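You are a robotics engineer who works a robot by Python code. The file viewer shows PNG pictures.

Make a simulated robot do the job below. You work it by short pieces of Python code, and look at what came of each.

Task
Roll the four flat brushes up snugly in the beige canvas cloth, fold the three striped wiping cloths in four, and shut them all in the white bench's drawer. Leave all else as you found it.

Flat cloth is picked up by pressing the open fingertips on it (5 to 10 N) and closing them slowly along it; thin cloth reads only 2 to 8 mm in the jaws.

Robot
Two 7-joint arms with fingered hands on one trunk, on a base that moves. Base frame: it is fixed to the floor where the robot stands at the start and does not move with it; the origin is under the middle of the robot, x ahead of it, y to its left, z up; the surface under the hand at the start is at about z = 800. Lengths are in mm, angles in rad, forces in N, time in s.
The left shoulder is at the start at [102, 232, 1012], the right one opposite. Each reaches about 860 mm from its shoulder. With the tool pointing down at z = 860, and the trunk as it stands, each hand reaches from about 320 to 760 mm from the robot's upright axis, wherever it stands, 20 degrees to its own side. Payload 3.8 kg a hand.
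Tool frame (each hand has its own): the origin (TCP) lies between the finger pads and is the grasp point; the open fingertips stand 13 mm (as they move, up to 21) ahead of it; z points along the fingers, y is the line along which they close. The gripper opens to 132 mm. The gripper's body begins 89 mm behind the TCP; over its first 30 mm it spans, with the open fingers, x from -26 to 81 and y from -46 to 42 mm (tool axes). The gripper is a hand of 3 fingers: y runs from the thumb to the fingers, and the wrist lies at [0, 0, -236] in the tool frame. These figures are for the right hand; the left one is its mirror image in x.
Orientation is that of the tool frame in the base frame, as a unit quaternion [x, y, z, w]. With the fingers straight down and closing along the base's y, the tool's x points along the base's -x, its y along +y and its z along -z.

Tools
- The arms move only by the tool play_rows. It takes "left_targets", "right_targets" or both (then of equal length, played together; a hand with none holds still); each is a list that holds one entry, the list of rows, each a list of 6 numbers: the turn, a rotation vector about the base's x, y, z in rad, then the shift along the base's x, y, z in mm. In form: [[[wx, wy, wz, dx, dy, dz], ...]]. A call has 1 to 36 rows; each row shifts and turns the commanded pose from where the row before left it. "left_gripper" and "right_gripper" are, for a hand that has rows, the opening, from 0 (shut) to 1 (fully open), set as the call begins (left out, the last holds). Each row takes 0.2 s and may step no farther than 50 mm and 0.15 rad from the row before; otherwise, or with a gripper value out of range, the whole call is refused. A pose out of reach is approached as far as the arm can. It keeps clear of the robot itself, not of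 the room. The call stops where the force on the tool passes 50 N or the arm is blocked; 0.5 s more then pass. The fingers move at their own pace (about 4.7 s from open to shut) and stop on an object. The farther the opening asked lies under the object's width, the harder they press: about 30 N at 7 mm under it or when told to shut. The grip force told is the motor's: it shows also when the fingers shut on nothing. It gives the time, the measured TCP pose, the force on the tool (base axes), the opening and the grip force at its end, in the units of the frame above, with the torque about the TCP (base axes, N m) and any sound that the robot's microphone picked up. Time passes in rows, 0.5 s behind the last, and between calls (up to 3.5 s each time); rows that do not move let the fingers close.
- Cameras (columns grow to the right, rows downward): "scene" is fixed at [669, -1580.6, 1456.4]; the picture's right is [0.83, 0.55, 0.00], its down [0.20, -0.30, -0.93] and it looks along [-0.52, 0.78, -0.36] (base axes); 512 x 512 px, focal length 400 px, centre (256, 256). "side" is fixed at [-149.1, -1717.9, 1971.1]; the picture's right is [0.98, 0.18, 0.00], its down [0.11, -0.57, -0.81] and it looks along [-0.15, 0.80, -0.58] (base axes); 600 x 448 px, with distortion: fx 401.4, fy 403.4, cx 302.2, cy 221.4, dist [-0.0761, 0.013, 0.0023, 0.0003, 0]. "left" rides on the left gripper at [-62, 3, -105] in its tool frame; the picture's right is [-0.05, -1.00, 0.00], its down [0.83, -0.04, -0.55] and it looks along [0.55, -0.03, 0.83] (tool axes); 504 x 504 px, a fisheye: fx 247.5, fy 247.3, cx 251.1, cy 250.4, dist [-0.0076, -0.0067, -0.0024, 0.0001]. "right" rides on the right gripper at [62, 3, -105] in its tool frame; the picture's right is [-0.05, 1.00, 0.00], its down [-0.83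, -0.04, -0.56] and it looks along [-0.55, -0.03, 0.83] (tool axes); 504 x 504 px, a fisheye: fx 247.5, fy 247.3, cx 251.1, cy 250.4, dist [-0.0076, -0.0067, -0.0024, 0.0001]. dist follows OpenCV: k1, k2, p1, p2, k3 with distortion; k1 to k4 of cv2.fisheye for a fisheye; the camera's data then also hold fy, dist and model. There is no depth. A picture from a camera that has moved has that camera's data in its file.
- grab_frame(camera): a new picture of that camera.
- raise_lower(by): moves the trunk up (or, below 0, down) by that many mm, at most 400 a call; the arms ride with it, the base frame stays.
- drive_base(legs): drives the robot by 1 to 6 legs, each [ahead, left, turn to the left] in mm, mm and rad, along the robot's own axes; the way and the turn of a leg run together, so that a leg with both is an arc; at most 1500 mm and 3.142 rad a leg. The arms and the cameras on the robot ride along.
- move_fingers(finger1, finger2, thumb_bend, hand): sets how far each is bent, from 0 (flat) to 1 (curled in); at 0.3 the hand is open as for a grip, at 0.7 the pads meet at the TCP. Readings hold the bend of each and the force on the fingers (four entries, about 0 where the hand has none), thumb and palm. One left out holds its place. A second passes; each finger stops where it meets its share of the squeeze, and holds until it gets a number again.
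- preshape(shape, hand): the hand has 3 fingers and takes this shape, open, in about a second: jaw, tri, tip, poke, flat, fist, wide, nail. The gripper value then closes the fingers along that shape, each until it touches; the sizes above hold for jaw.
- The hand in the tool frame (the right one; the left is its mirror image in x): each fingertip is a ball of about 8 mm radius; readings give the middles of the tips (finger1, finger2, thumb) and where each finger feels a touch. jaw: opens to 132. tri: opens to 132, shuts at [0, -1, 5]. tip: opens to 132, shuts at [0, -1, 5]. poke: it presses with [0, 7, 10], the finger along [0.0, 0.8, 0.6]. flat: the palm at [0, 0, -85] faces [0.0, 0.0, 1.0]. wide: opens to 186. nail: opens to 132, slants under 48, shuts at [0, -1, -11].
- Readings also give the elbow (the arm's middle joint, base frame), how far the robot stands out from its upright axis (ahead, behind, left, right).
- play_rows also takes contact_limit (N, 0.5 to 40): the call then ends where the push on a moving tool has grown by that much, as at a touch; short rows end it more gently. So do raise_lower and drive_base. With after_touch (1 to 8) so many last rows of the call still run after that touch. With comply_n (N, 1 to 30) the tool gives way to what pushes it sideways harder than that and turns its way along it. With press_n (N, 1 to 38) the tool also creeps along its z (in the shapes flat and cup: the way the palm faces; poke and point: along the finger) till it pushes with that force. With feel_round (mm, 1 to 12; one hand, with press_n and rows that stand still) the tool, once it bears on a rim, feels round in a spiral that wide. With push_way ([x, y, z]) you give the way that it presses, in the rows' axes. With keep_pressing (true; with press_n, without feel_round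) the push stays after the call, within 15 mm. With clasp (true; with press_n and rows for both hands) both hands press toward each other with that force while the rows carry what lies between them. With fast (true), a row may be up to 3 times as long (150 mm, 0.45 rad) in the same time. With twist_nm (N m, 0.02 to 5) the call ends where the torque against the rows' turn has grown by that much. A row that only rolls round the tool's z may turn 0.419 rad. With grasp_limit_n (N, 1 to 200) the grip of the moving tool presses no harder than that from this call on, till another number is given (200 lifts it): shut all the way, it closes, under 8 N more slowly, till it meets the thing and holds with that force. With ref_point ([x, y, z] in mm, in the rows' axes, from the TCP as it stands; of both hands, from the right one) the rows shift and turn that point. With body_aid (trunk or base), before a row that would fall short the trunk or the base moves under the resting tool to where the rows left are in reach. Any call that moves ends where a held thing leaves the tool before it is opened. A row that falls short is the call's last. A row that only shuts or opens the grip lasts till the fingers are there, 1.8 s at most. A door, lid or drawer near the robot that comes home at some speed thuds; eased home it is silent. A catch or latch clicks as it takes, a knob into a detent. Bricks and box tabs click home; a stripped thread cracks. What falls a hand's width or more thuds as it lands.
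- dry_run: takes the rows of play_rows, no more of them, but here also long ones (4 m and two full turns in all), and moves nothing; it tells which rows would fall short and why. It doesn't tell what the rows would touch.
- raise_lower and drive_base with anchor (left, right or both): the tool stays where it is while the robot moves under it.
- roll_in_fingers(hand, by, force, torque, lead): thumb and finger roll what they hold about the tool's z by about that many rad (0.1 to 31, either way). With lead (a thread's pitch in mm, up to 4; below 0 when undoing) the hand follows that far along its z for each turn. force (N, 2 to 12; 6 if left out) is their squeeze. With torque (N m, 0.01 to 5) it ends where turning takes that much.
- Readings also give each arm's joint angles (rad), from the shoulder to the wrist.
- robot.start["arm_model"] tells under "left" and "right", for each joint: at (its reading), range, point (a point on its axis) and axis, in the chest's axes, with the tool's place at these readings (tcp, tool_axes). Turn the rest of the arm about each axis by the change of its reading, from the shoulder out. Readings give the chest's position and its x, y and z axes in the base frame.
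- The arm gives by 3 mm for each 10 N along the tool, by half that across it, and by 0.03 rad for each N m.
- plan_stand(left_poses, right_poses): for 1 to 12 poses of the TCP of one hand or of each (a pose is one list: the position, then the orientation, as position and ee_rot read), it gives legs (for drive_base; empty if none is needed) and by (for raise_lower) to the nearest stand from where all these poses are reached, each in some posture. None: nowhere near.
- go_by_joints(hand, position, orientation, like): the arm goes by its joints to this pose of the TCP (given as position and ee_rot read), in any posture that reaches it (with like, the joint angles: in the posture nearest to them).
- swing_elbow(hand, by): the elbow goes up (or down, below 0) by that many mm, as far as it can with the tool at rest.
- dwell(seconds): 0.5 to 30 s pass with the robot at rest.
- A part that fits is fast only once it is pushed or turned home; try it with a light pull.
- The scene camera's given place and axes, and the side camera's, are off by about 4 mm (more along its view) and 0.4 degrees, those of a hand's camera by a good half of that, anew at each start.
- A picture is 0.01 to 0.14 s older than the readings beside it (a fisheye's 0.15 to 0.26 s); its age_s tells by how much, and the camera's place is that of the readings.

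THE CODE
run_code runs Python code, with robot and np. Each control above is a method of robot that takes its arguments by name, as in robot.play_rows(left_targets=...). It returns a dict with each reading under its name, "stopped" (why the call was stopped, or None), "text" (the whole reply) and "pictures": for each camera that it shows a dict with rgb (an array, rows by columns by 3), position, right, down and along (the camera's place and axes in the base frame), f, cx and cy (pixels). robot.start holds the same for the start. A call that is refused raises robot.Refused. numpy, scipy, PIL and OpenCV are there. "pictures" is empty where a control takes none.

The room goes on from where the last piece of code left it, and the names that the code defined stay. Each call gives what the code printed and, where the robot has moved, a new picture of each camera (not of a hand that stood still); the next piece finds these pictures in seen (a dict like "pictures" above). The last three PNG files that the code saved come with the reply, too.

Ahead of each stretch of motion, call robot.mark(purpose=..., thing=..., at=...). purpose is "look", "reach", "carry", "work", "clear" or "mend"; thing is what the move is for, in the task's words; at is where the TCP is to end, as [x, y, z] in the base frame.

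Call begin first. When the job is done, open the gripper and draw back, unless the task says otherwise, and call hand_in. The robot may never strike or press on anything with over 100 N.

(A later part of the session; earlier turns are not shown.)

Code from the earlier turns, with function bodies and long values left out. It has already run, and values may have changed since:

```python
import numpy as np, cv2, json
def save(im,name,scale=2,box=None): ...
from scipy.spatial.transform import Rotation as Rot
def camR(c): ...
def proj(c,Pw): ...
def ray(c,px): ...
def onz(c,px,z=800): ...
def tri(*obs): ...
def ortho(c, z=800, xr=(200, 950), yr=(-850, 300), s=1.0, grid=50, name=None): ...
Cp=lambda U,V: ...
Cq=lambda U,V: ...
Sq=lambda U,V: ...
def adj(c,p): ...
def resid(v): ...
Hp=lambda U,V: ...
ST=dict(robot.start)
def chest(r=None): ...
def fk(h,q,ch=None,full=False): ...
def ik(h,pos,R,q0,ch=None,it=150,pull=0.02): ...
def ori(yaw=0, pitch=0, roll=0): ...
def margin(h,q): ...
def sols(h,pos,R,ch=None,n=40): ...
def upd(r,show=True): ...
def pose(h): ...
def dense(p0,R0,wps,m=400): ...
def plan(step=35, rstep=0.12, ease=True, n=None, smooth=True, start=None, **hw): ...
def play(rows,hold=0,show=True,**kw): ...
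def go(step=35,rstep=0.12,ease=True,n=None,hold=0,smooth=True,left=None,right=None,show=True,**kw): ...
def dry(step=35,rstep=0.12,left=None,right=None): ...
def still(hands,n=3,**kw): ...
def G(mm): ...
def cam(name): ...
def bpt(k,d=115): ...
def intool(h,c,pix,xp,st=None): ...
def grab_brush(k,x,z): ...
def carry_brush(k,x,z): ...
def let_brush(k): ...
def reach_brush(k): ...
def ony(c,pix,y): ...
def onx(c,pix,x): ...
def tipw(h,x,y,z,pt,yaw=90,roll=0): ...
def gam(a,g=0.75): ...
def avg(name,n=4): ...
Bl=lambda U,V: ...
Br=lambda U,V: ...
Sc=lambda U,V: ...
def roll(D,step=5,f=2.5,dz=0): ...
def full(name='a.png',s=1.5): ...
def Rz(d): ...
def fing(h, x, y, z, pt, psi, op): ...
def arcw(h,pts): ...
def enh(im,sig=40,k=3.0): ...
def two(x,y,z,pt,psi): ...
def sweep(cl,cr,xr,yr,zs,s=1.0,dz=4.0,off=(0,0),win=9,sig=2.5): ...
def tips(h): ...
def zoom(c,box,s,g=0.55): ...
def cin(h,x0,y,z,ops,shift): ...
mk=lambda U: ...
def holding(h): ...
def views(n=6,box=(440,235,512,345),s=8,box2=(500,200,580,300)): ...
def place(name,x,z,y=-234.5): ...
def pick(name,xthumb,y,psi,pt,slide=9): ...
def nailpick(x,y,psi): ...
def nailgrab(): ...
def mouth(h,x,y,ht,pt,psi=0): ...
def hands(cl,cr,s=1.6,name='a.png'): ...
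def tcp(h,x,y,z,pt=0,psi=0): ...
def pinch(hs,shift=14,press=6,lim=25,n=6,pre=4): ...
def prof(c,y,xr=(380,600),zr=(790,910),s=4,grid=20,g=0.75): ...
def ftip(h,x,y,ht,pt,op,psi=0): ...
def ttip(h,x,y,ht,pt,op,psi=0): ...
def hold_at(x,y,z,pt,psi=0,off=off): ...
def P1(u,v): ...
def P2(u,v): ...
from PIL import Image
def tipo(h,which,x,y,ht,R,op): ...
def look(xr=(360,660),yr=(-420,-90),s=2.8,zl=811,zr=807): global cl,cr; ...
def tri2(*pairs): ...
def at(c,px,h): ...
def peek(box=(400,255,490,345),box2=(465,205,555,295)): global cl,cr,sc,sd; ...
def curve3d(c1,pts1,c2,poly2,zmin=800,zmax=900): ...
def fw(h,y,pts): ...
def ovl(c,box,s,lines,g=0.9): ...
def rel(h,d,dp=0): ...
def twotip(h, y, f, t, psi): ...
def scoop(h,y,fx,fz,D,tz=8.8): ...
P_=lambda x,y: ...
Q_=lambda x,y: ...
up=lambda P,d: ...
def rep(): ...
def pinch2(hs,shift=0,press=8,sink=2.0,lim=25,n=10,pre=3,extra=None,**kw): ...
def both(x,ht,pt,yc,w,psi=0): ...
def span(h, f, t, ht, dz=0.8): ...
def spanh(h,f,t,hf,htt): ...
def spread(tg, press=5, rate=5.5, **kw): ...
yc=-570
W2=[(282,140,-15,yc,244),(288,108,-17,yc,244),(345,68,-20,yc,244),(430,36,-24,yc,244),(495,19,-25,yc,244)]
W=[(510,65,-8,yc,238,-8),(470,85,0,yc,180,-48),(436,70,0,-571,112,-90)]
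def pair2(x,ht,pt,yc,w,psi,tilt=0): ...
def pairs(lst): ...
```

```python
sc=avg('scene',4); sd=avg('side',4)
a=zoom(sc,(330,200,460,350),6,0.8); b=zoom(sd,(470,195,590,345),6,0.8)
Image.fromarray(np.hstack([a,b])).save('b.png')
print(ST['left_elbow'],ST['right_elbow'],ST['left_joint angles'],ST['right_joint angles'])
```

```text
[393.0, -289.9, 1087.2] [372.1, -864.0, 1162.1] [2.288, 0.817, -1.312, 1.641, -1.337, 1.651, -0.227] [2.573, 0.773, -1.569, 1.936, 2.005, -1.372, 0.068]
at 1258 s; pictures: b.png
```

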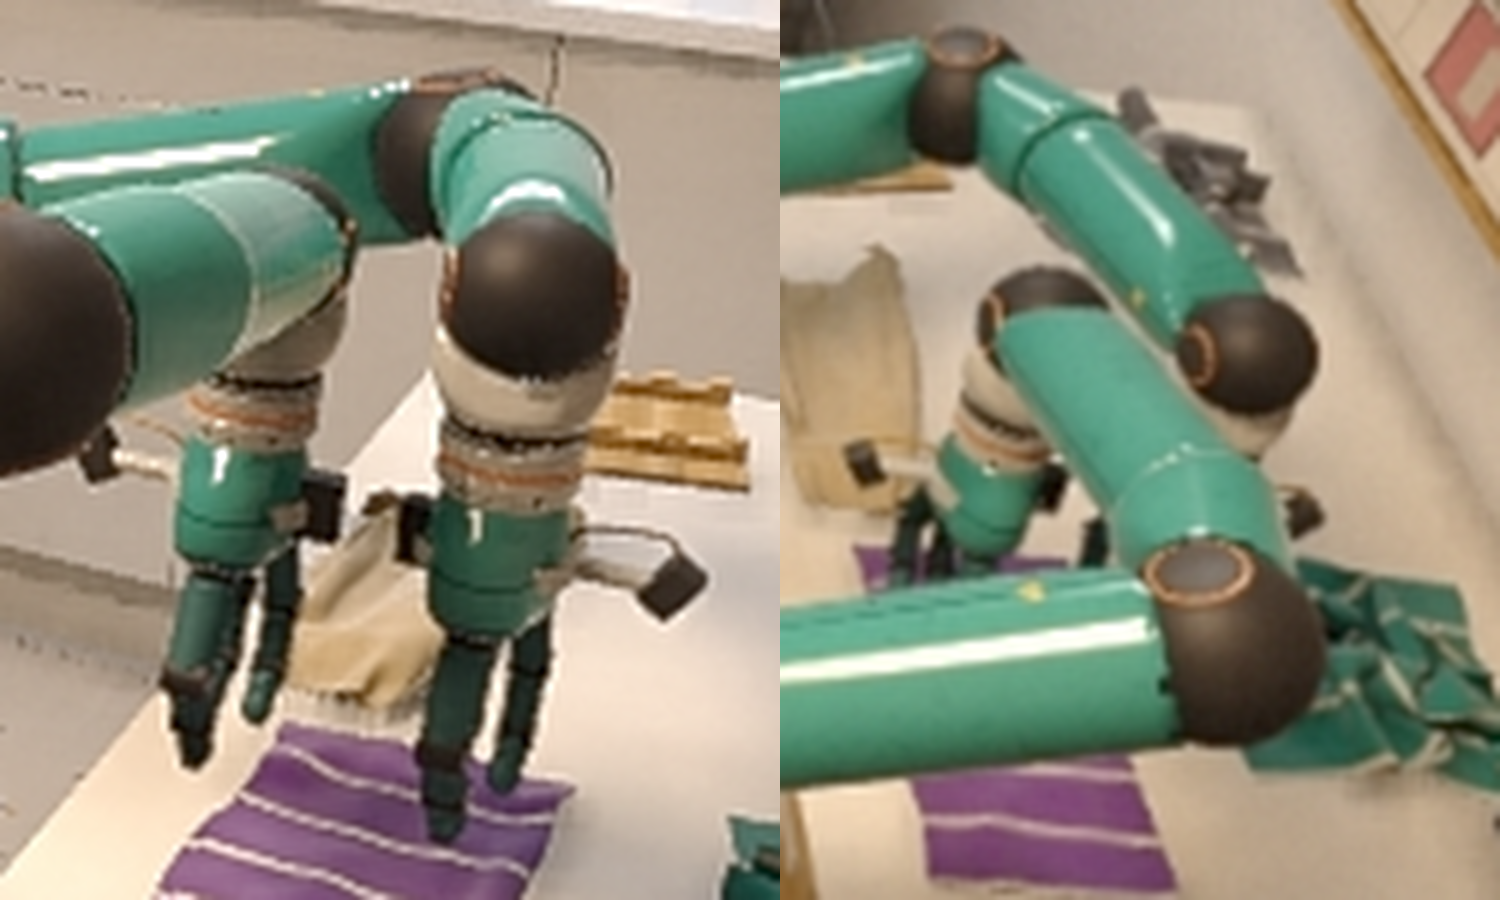

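```python
robot.mark(purpose="reach",thing="purple striped wiping cloth",at=[450,-569,815])
go(**pairs([(449,30,0,-569,108,-90,1.0),(450.5,11,0,-569,105,-90,1.5)]),step=20,show=False); rep()
robot.mark(purpose="work",thing="purple striped wiping cloth",at=[450,-569,860])
pinch2(['left','right'],shift=0,pre=4)
go(left=[up(pose('left'),50)],right=[up(pose('right'),50)],step=14)
rep()
peek((335,280,445,390),(440,230,580,360))
```

```text
left [[515.8, -543.1, 10.1], [491.3, -542.6, 10.4], [503.3, -597.3, 11.2]] [0.1, 0.0, 0.1, 0.1, 0.0, 0.0] [-0.7, 0.4, 0.6] 54.5
right [[386.7, -543.5, 9.5], [409.5, -543.6, 11.9], [398.2, -596.9, 12.0]] [0.0, 0.1, 0.0, 0.0, 0.0, 0.0] [-0.2, -1.1, 0.4] 53.3
left pressed [[515.7, -543.1, 8.9], [491.2, -542.6, 9.1], [502.9, -595.7, 10.1]] [0.1, 1.1, 8.3]
right pressed [[386.4, -542.2, 9.7], [409.6, -542.9, 10.7], [398.4, -596.2, 10.6]] [-0.8, -1.3, 8.5]
left holding 14.6 open 2.2 F [-0.5, 1.2, 11.4] [[-12.3, 4.7, 4.9], [11.5, 6.2, 4.5], [-0.1, -9.1, 3.3]]
right holding 17.3 open 1.0 F [0.6, -0.1, 9.8] [[12.1, 6.2, 4.4], [-12.1, 3.6, 6.2], [0.6, -12.4, 3.9]]
t=1267.2 stop=None
 l p=[500.0, -568.7, 865.3] F=[-0.9, 0.1, -0.1] open=1.5 g=24.7
 r p=[398.3, -569.1, 862.4] F=[0.3, -1.0, -0.2] open=1.0 g=25.5
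left [[514.8, -564.2, 53.6], [490.4, -562.3, 55.1], [503.0, -577.8, 55.5]] [0.0, 0.0, 0.1, 0.0, 0.0, 0.0] [-0.9, 0.1, -0.1] 14.6
right [[386.2, -562.8, 56.3], [410.1, -564.8, 53.3], [397.9, -581.5, 55.7]] [0.1, 0.1, 0.0, 0.0, 0.0, 0.0] [0.3, -1.0, -0.2] 17.7
at 1267 s; pictures: scene, right, left, side, a.png, b.png
```

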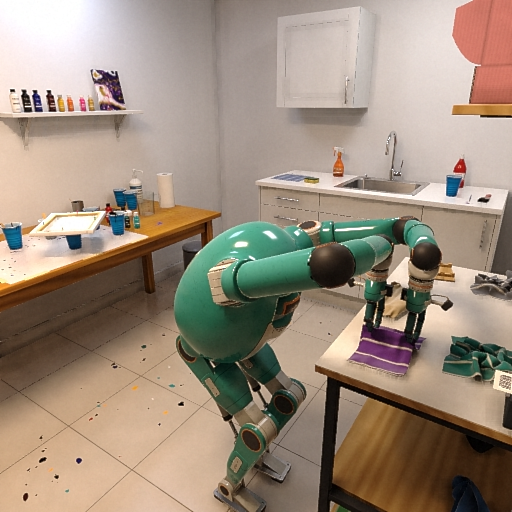

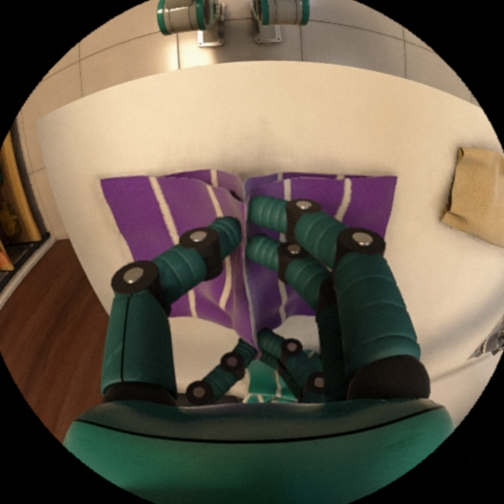

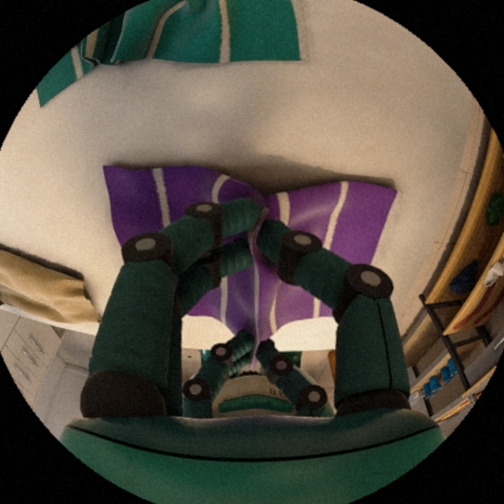

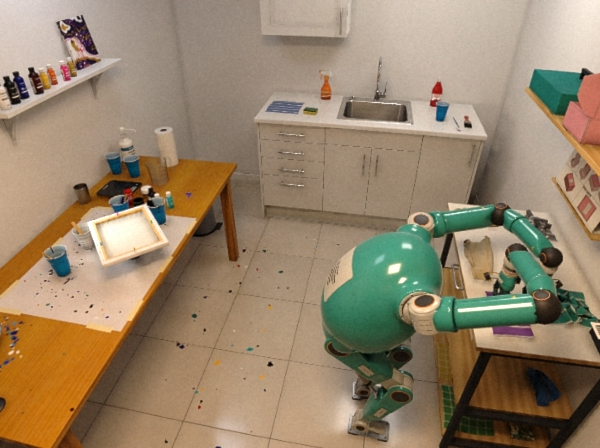

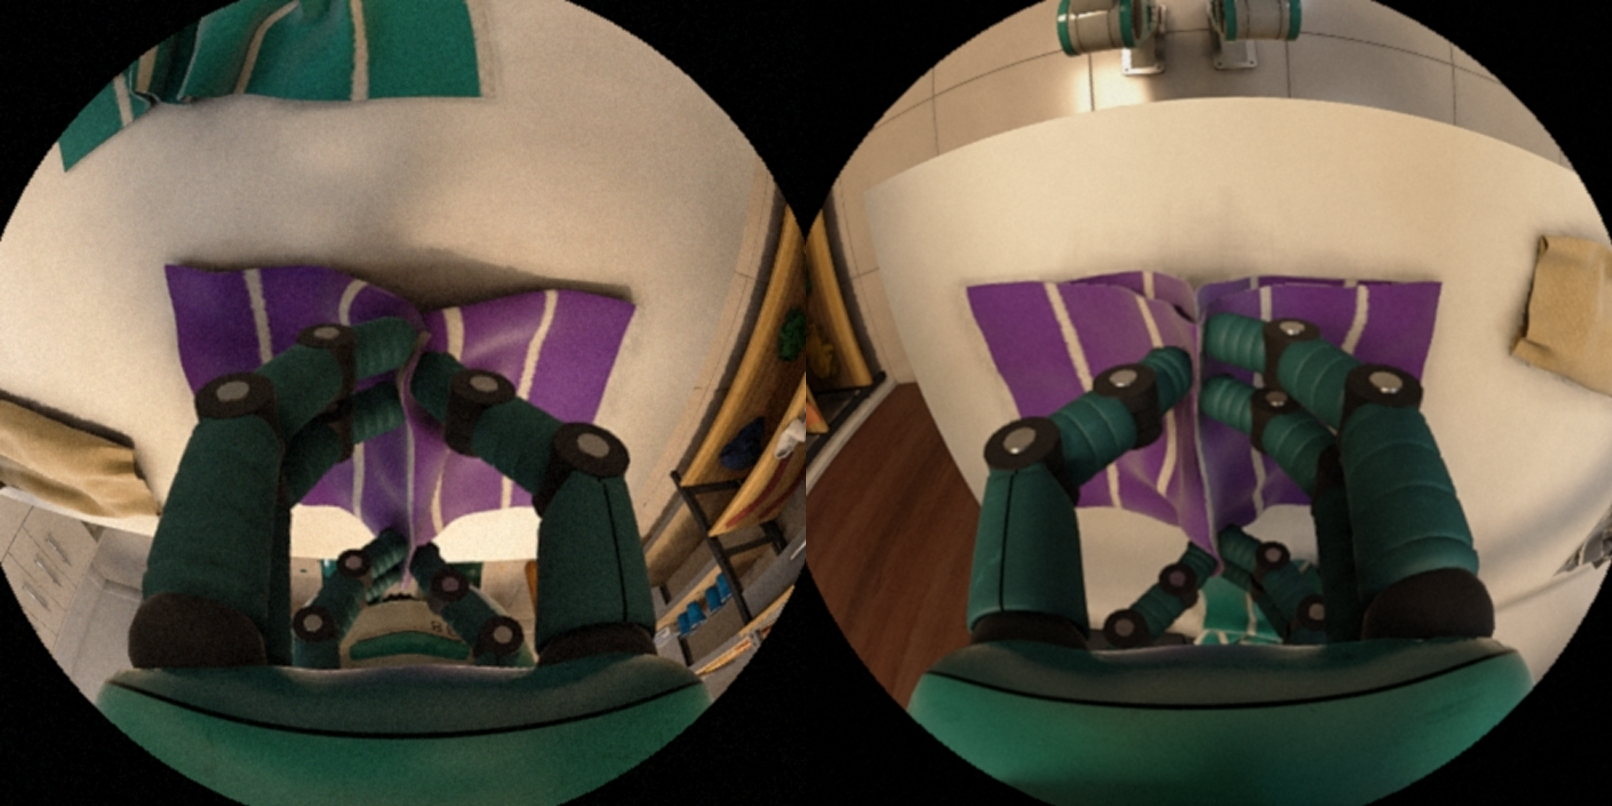

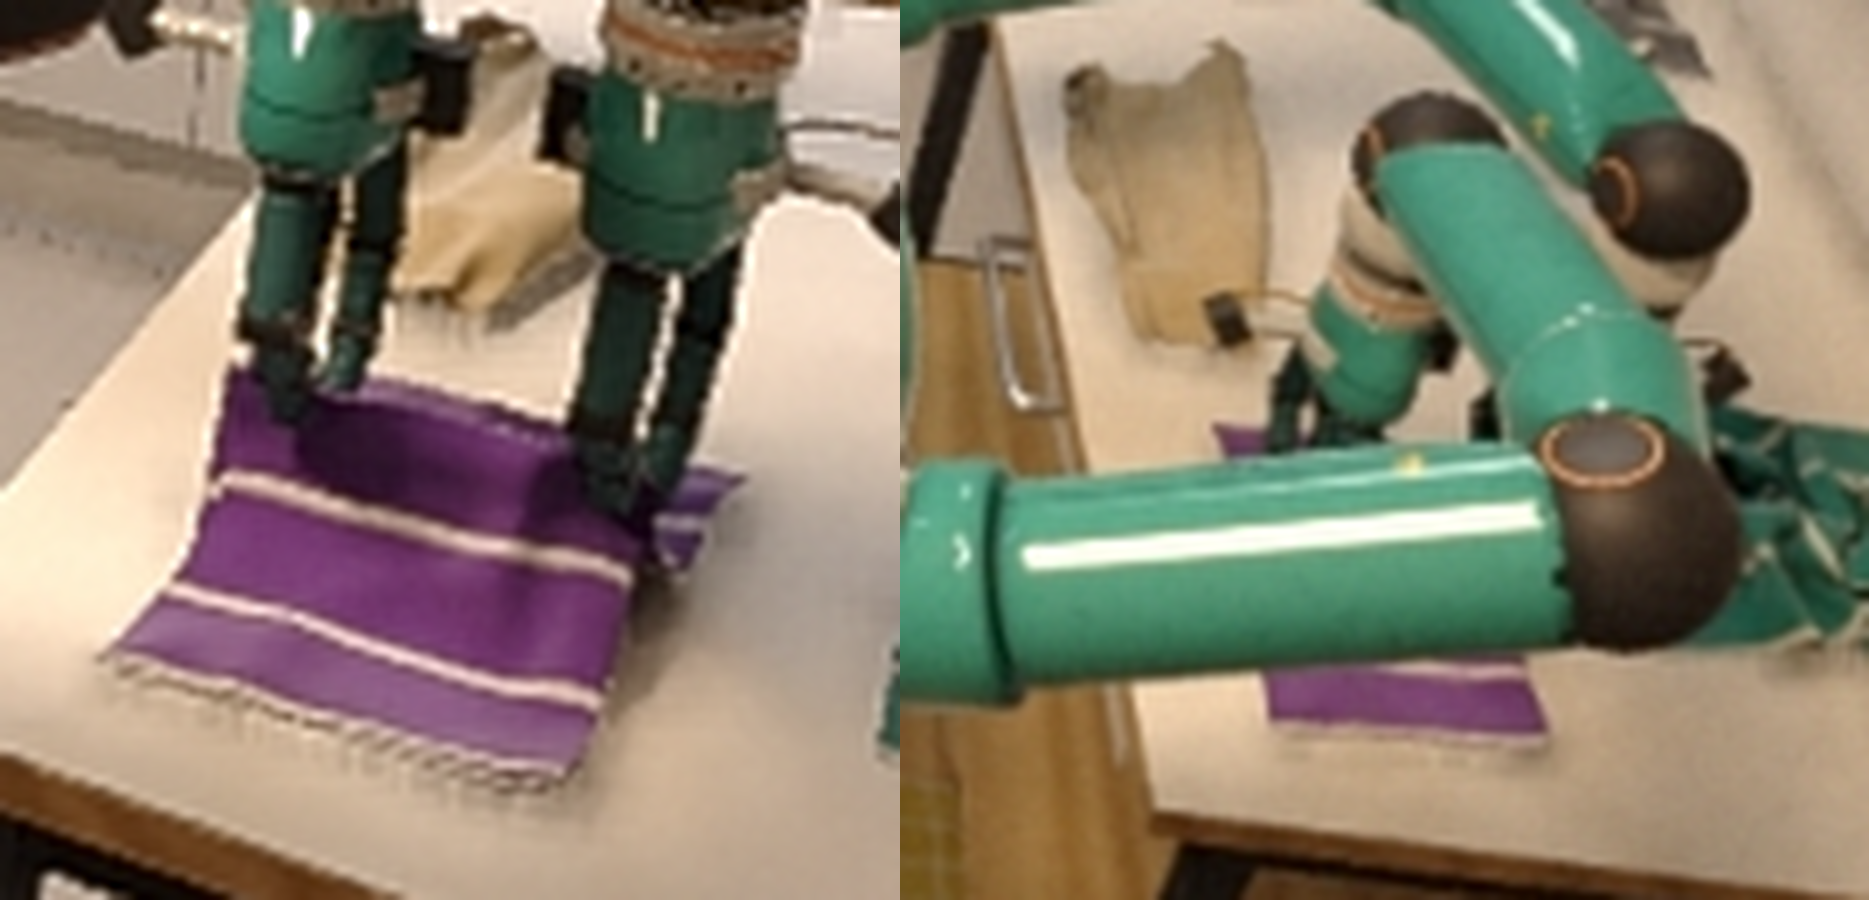

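```python
W1=[(452,130,0,-565,105,-86,1.5),(490,192,3,-515,105,-52,1.5),(600,195,12,-400,105,-18,1.5),(695,178,22,-325,105,0,1.5)]
W2=[(690,150,22,-320,105,0,1.5),(650,122,22,-320,105,0,1.5),(585,72,20,-320,105,0,1.5),(545,36,18,-320,105,0,1.5),(522,20,17,-320,105,0,1.5)]
dry(step=45,rstep=0.14,**pairs(W1+W2))
```

```text
23 rows: right hand would fall short: row 13, 14, 15, 16 (row 13: the arm is stretched; short by 27.0 mm and 0.07 rad; the last pose is in reach with the trunk moved by 50.0 mm; with body_aid the robot looks for a place from which the rows are in reach)
left fingertips at the last pose, as now bent (base frame): [[514.0, -256.0, 824.0], [513.0, -280.0, 826.0], [527.0, -268.0, 831.0]]
right fingertips at the last pose, as now bent (base frame): [[516.0, -385.0, 821.0], [519.0, -361.0, 820.0], [534.0, -373.0, 827.0]]
at 1267 s; pictures: scene, side
```

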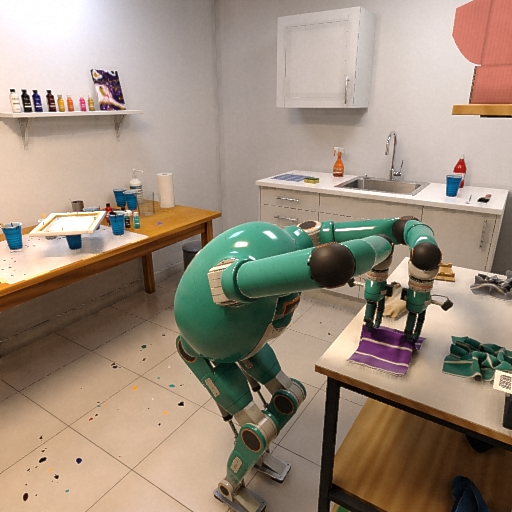

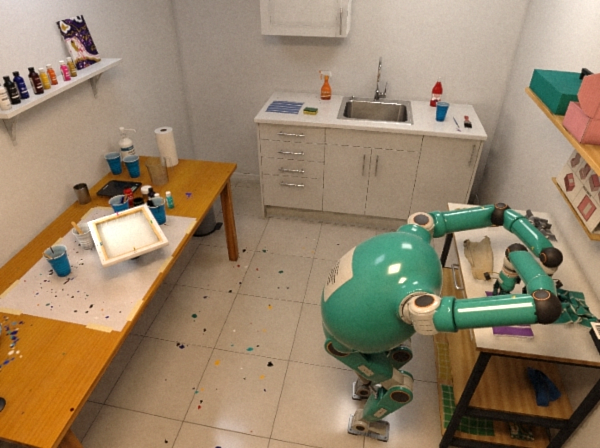

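```python
robot.mark(purpose="carry",thing="purple striped wiping cloth",at=[600,-380,1000])
W1=[(452,130,0,-565,105,-86,1.5),(490,195,3,-535,105,-52,1.5),(580,198,12,-470,105,-10,1.5)]
go(**pairs(W1),step=35,rstep=0.13,show=False); rep()
upd(robot.drive_base(legs=[[0,100,0]])); print(ST['robot x, y, heading']); rep()
W2=[(660,190,19,-320,105,-2,1.5),(697,172,22,-300,105,0,1.5)]
W3=[(688,148,22,-300,105,0,1.5),(650,122,22,-300,105,0,1.5),(585,72,20,-300,105,0,1.5),(545,36,18,-300,105,0,1.5),(524,20,17,-300,105,0,1.5)]
dry(**pairs(W2+W3))
peek((380,220,500,380),(440,170,590,330))
```

```text
left [[587.1, -405.6, 196.6], [582.5, -428.7, 197.6], [597.2, -418.7, 201.5]] [0.0, 0.1, 0.0, 0.1, 0.0, 0.0] [-0.8, 0.1, 0.1] 13.1
right [[563.0, -532.7, 197.7], [570.1, -509.8, 195.2], [583.2, -524.8, 201.2]] [0.1, 0.0, 0.1, 0.0, 0.0, 0.0] [-0.1, -1.0, -0.2] 17.7
t=1273.0 stop=None
 l p=[584.6, -316.9, 1009.1] F=[-0.1, 0.2, -0.2] open=1.2 g=24.9
 r p=[570.1, -420.8, 1004.9] F=[-0.1, -0.9, -0.3] open=1.0 g=24.9
[-15.3, -492.2, 0.005]
left [[586.3, -304.7, 196.6], [581.7, -327.8, 197.6], [596.4, -317.8, 201.5]] [0.0, 0.0, 0.1, 0.1, 0.0, 0.1] [-0.1, 0.2, -0.2] 13.1
right [[562.5, -431.6, 197.5], [569.6, -408.6, 195.1], [582.7, -423.7, 201.0]] [0.1, 0.0, 0.0, 0.1, 0.1, 0.0] [-0.1, -0.9, -0.3] 17.7
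13 rows: right hand would fall short: row 3, 4, 5 (row 3: the arm is stretched; short by 7.0 mm and 0.017 rad; another posture of the arm reaches the last pose; with body_aid the robot looks for a place from which the rows are in reach)
left fingertips at the last pose, as now bent (base frame): [[517.0, -236.0, 825.0], [516.0, -260.0, 826.0], [529.0, -248.0, 831.0]]
right fingertips at the last pose, as now bent (base frame): [[518.0, -365.0, 822.0], [520.0, -341.0, 821.0], [536.0, -353.0, 828.0]]
at 1274 s; pictures: scene, right, left, side, a.png, b.png
```

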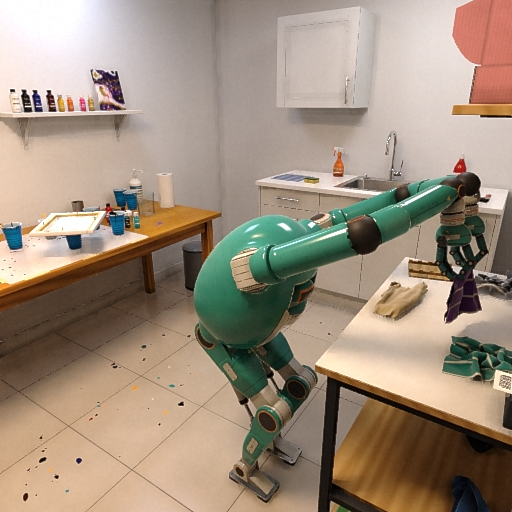

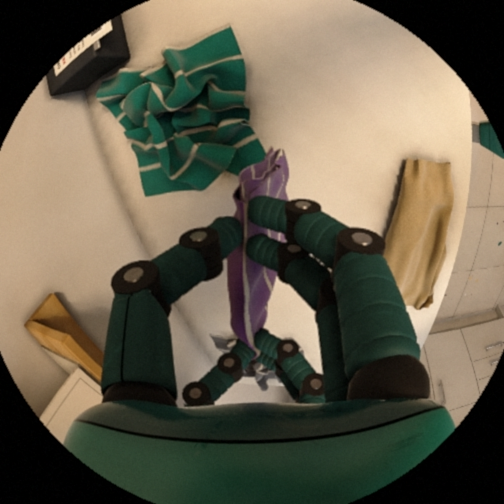

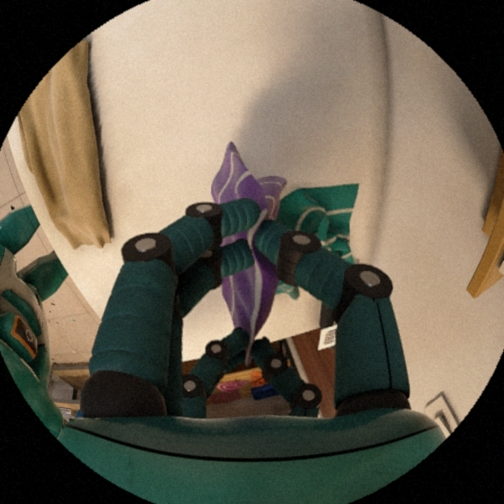

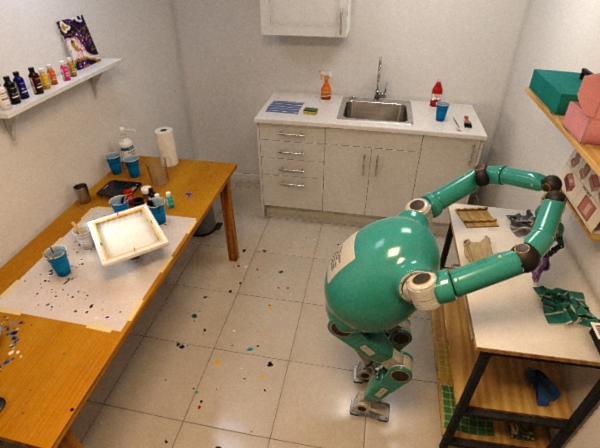

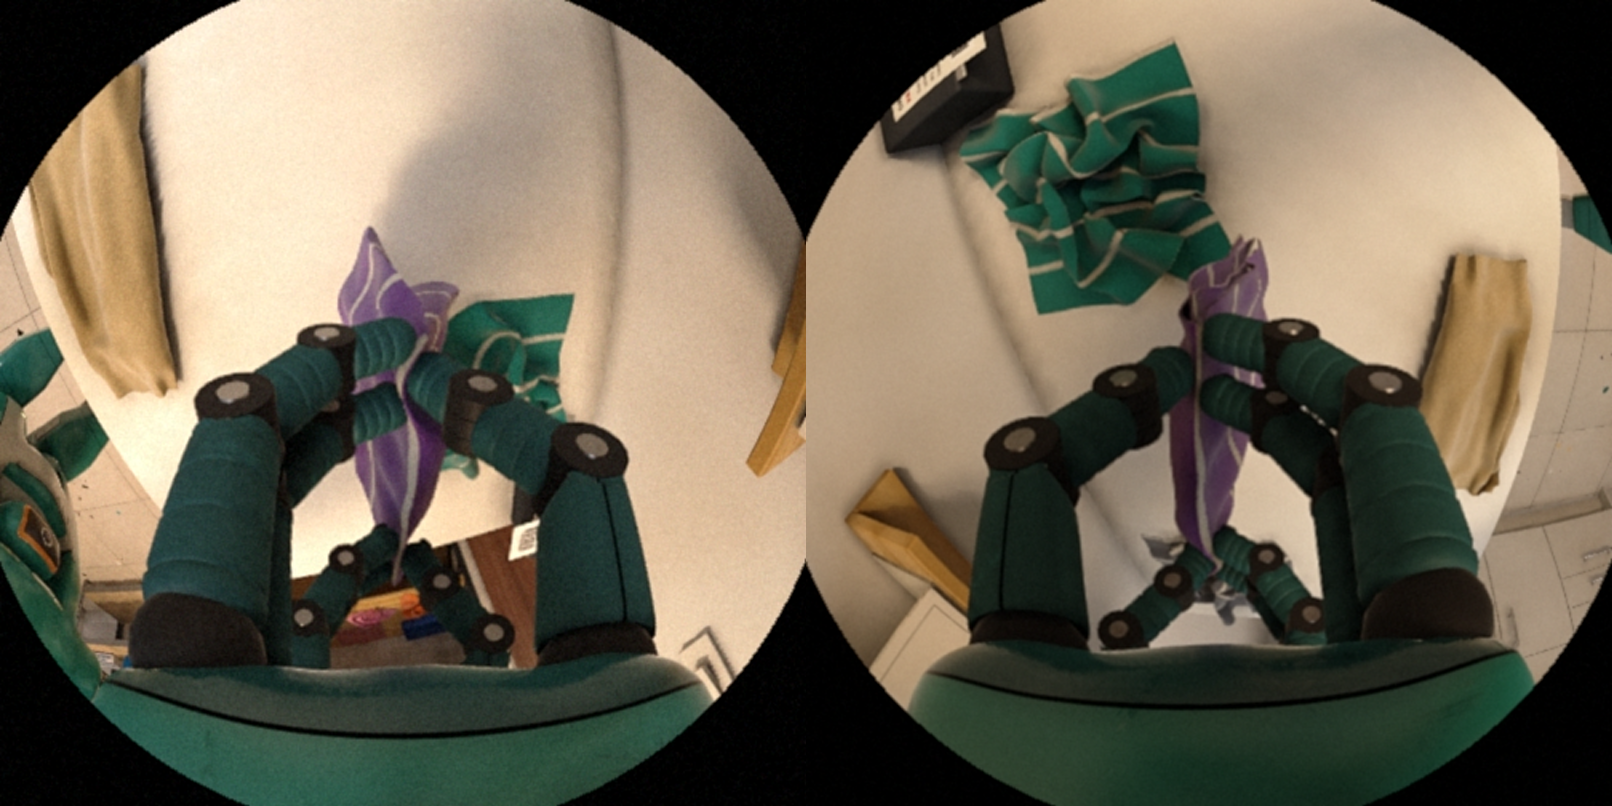

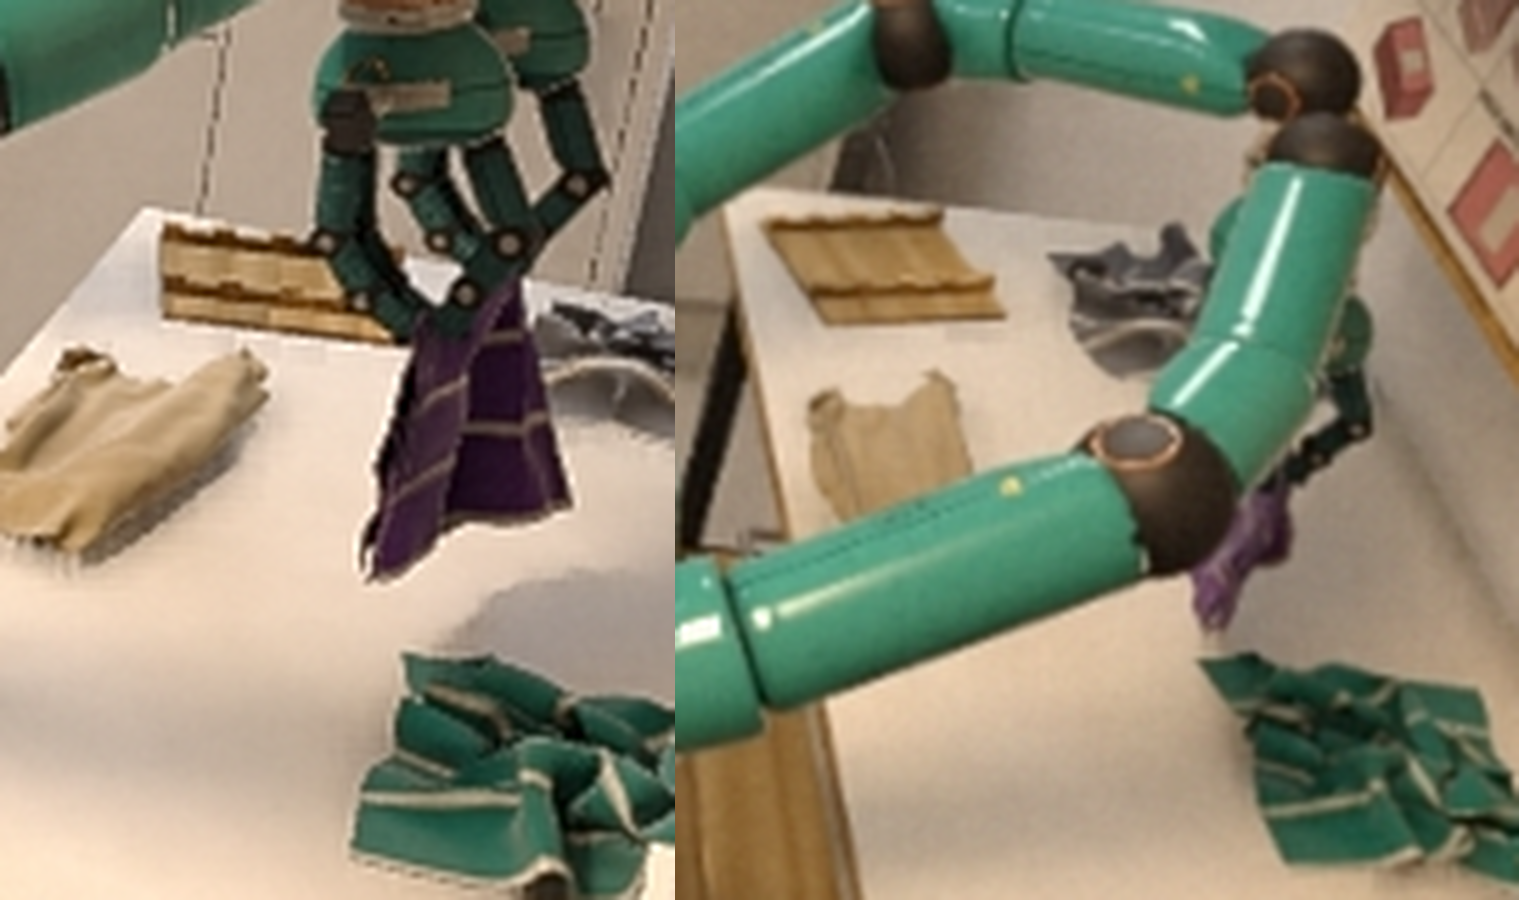

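```python
robot.mark(purpose="work",thing="purple striped wiping cloth",at=[510,-300,825])
W2=[(655,190,22,-325,105,-3,1.5),(698,165,28,-300,105,0,1.5),(698,147,28,-300,105,0,1.5)]
W3=[(660,128,27,-300,105,0,1.5),(600,92,23,-300,105,0,1.5),(545,48,18,-300,105,0,1.5),(512,22,15,-300,105,0,1.5)]
dry(**pairs(W2+W3))
go(**pairs(W2),step=28,hold=2,show=False); print(ST['stopped'])
go(**pairs(W3),step=24,hold=1); rep()
look((400,720),(-470,-130),2.4,810,806)
peek((380,240,500,360),(440,170,590,330))
```

```text
13 rows: right hand would fall short: row 4, 5 (row 4: the arm is stretched; short by 26.0 mm and 0.052 rad; another posture of the arm reaches the last pose; with body_aid the robot looks for a place from which the rows are in reach)
left fingertips at the last pose, as now bent (base frame): [[505.0, -236.0, 827.0], [504.0, -260.0, 829.0], [517.0, -248.0, 833.0]]
right fingertips at the last pose, as now bent (base frame): [[506.0, -365.0, 824.0], [508.0, -341.0, 823.0], [524.0, -353.0, 829.0]]
None
t=1278.7 stop=None
 l p=[507.3, -245.3, 833.3] F=[0.1, -3.7, 0.1] open=1.2 g=25.3
 r p=[510.7, -354.7, 830.2] F=[-0.2, 2.6, 0.1] open=1.0 g=24.9
left [[507.2, -233.5, 20.7], [506.7, -257.0, 21.5], [519.1, -244.6, 26.2]] [0.0, 0.1, 0.0, 0.0, 0.0, 0.0] [0.1, -3.7, 0.1] 13.1
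right [[505.3, -366.7, 22.6], [508.0, -341.6, 20.5], [523.7, -355.3, 26.9]] [0.1, 0.1, 0.1, 0.0, 0.0, 0.0] [-0.2, 2.6, 0.1] 17.9
at 1279 s; pictures: scene, right, left, side, c.png, a.png, b.png
```

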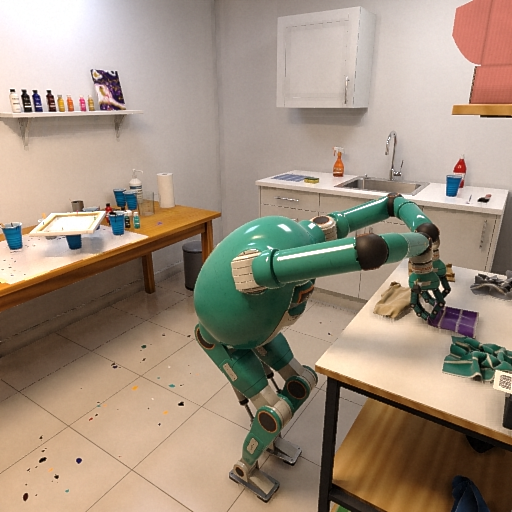

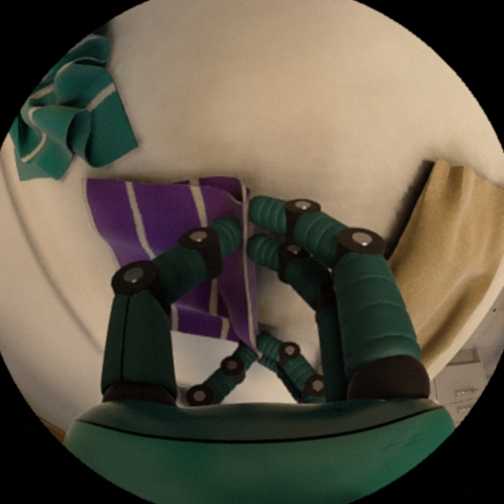

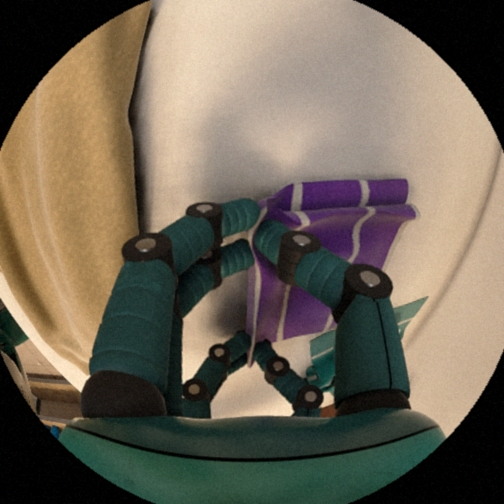

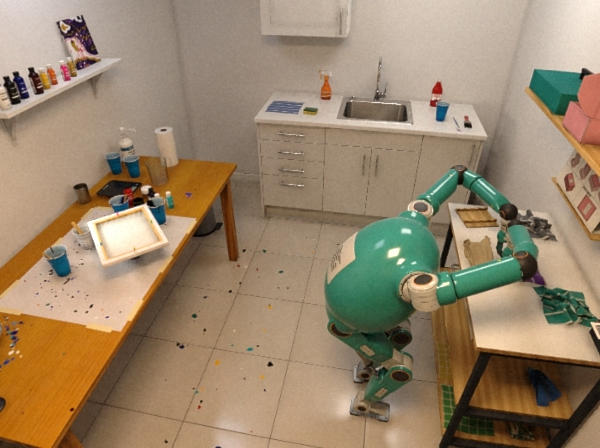

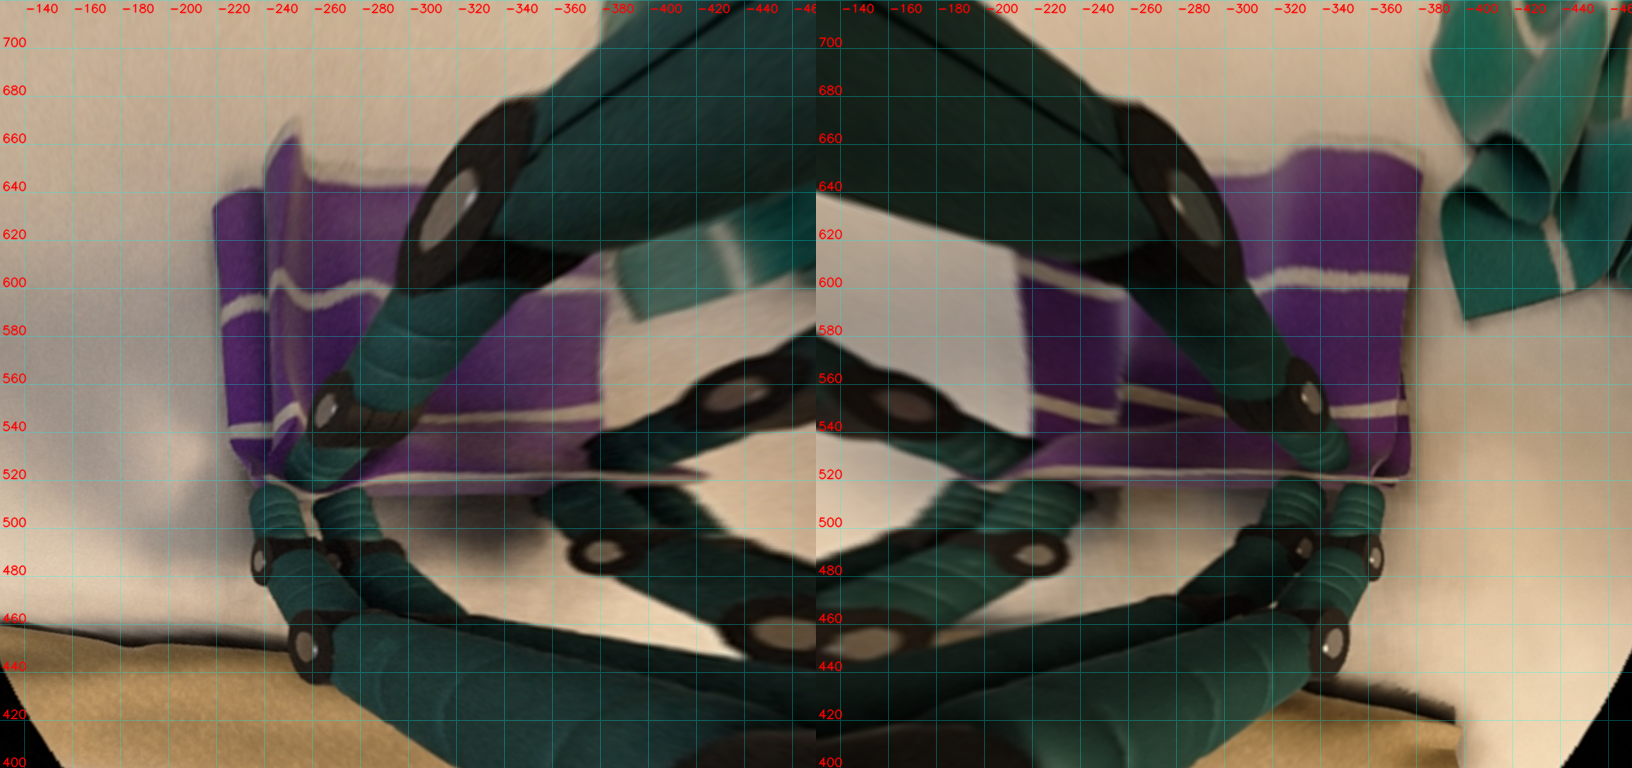

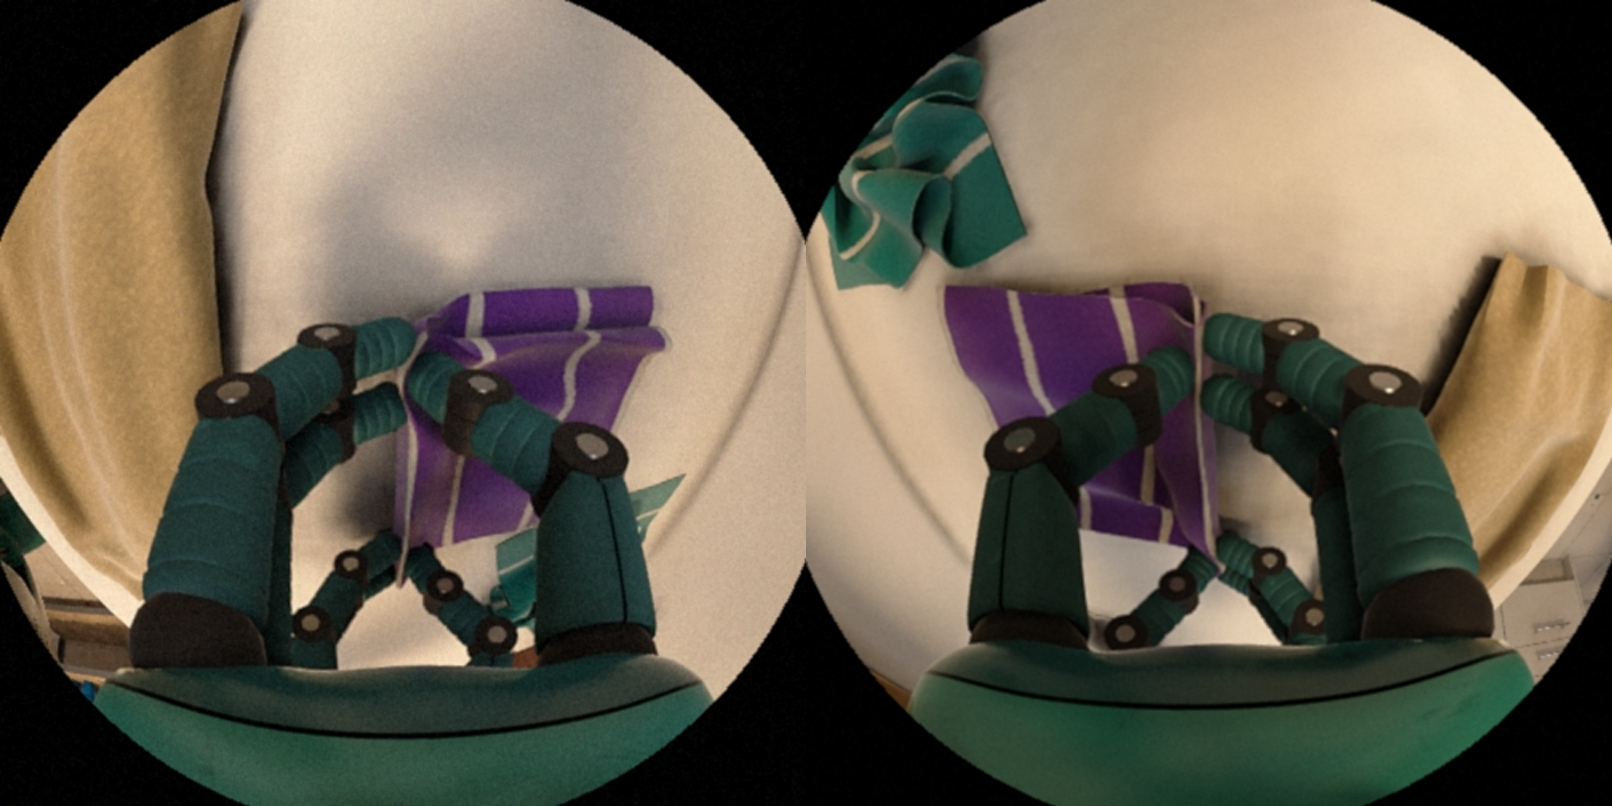

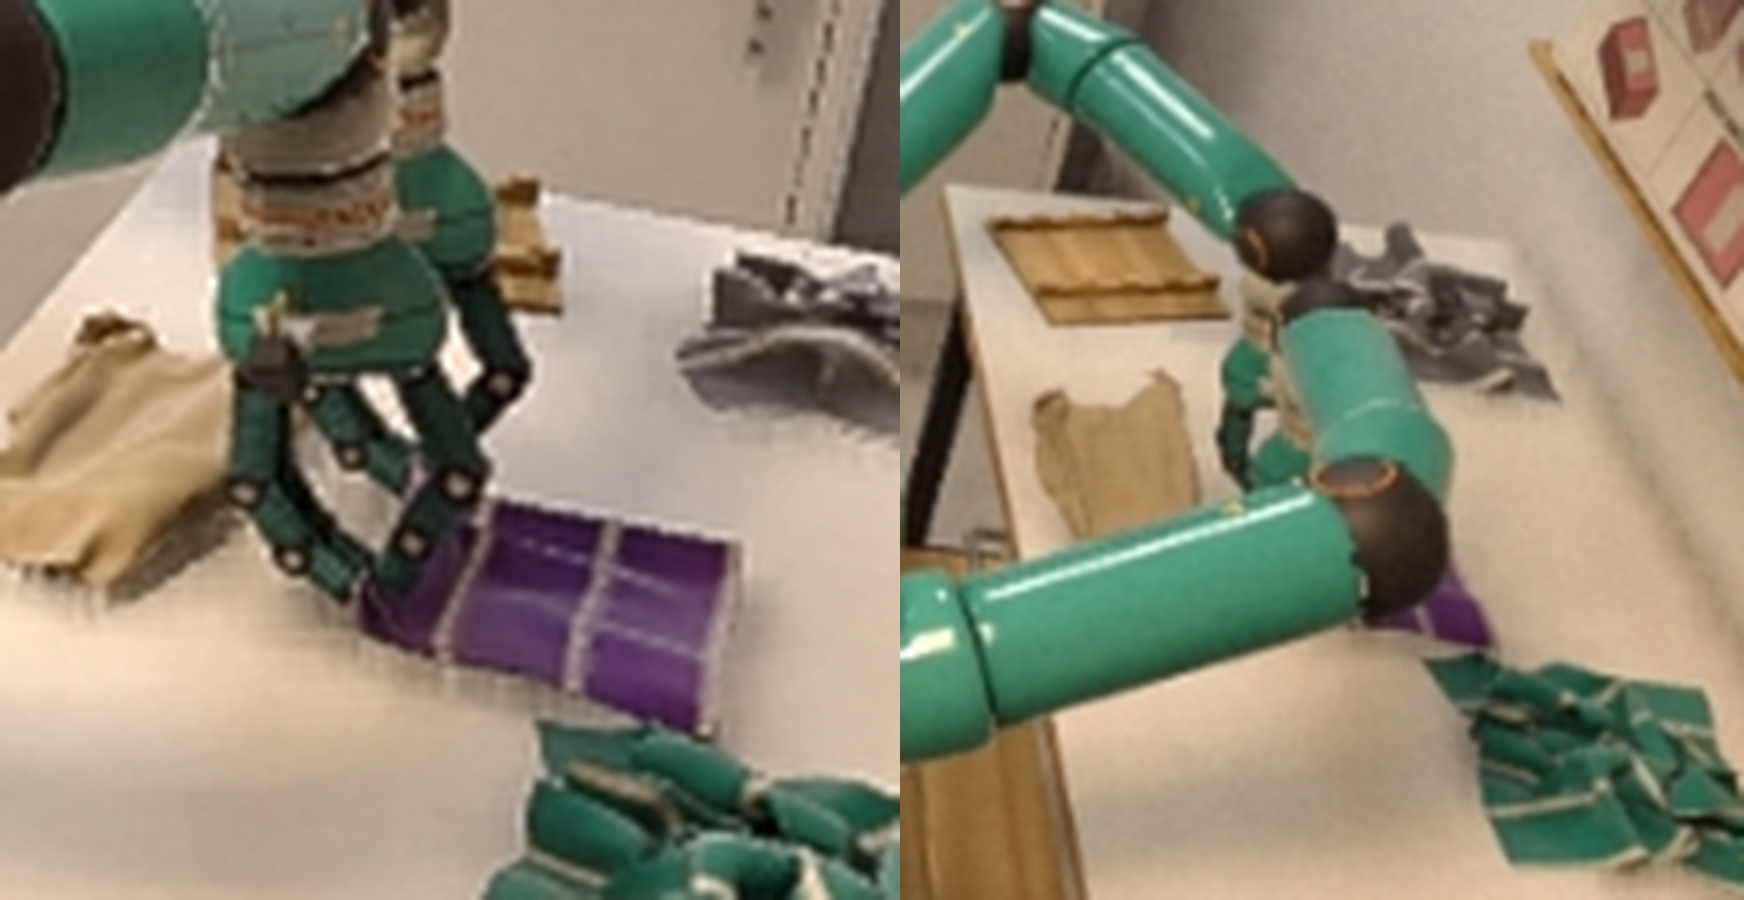

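```python
robot.mark(purpose="clear",thing="purple striped wiping cloth",at=[540,-310,890])
go(**pairs([(508,25,12,-300,109,0,1.5),(504,36,8,-300,112,0,1.5)]),n=7,ease=False,left_gripper=G(34),right_gripper=G(34),show=False); print(ST['stopped']); rep()
go(**pairs([(515,65,4,-302,116,0,1.0),(560,100,0,-320,130,0,0)]),step=28,hold=1)
look((400,720),(-470,-130),2.4,812,808)
peek((380,240,500,360),(440,170,590,330))
```

```text
None
left [[480.5, -232.4, 32.8], [480.4, -254.6, 33.3], [530.4, -243.2, 40.5]] [0.1, 0.0, 0.1, 0.0, 0.0, 0.0] [-0.3, -0.1, 0.2] 50.6
right [[479.9, -368.9, 32.7], [479.2, -344.9, 32.7], [530.4, -356.7, 41.1]] [0.0, 0.0, 0.0, 0.0, 0.0, 0.1] [-0.1, -0.9, -0.1] 51.5
t=1281.9 stop=None
 l p=[556.4, -254.5, 911.7] F=[0.0, -0.1, 0.4] open=35.5 g=0.0
 r p=[560.5, -385.7, 907.2] F=[-0.2, -1.0, -0.1] open=35.4 g=0.1
at 1282 s; pictures: scene, right, left, side, c.png, a.png, b.png
```

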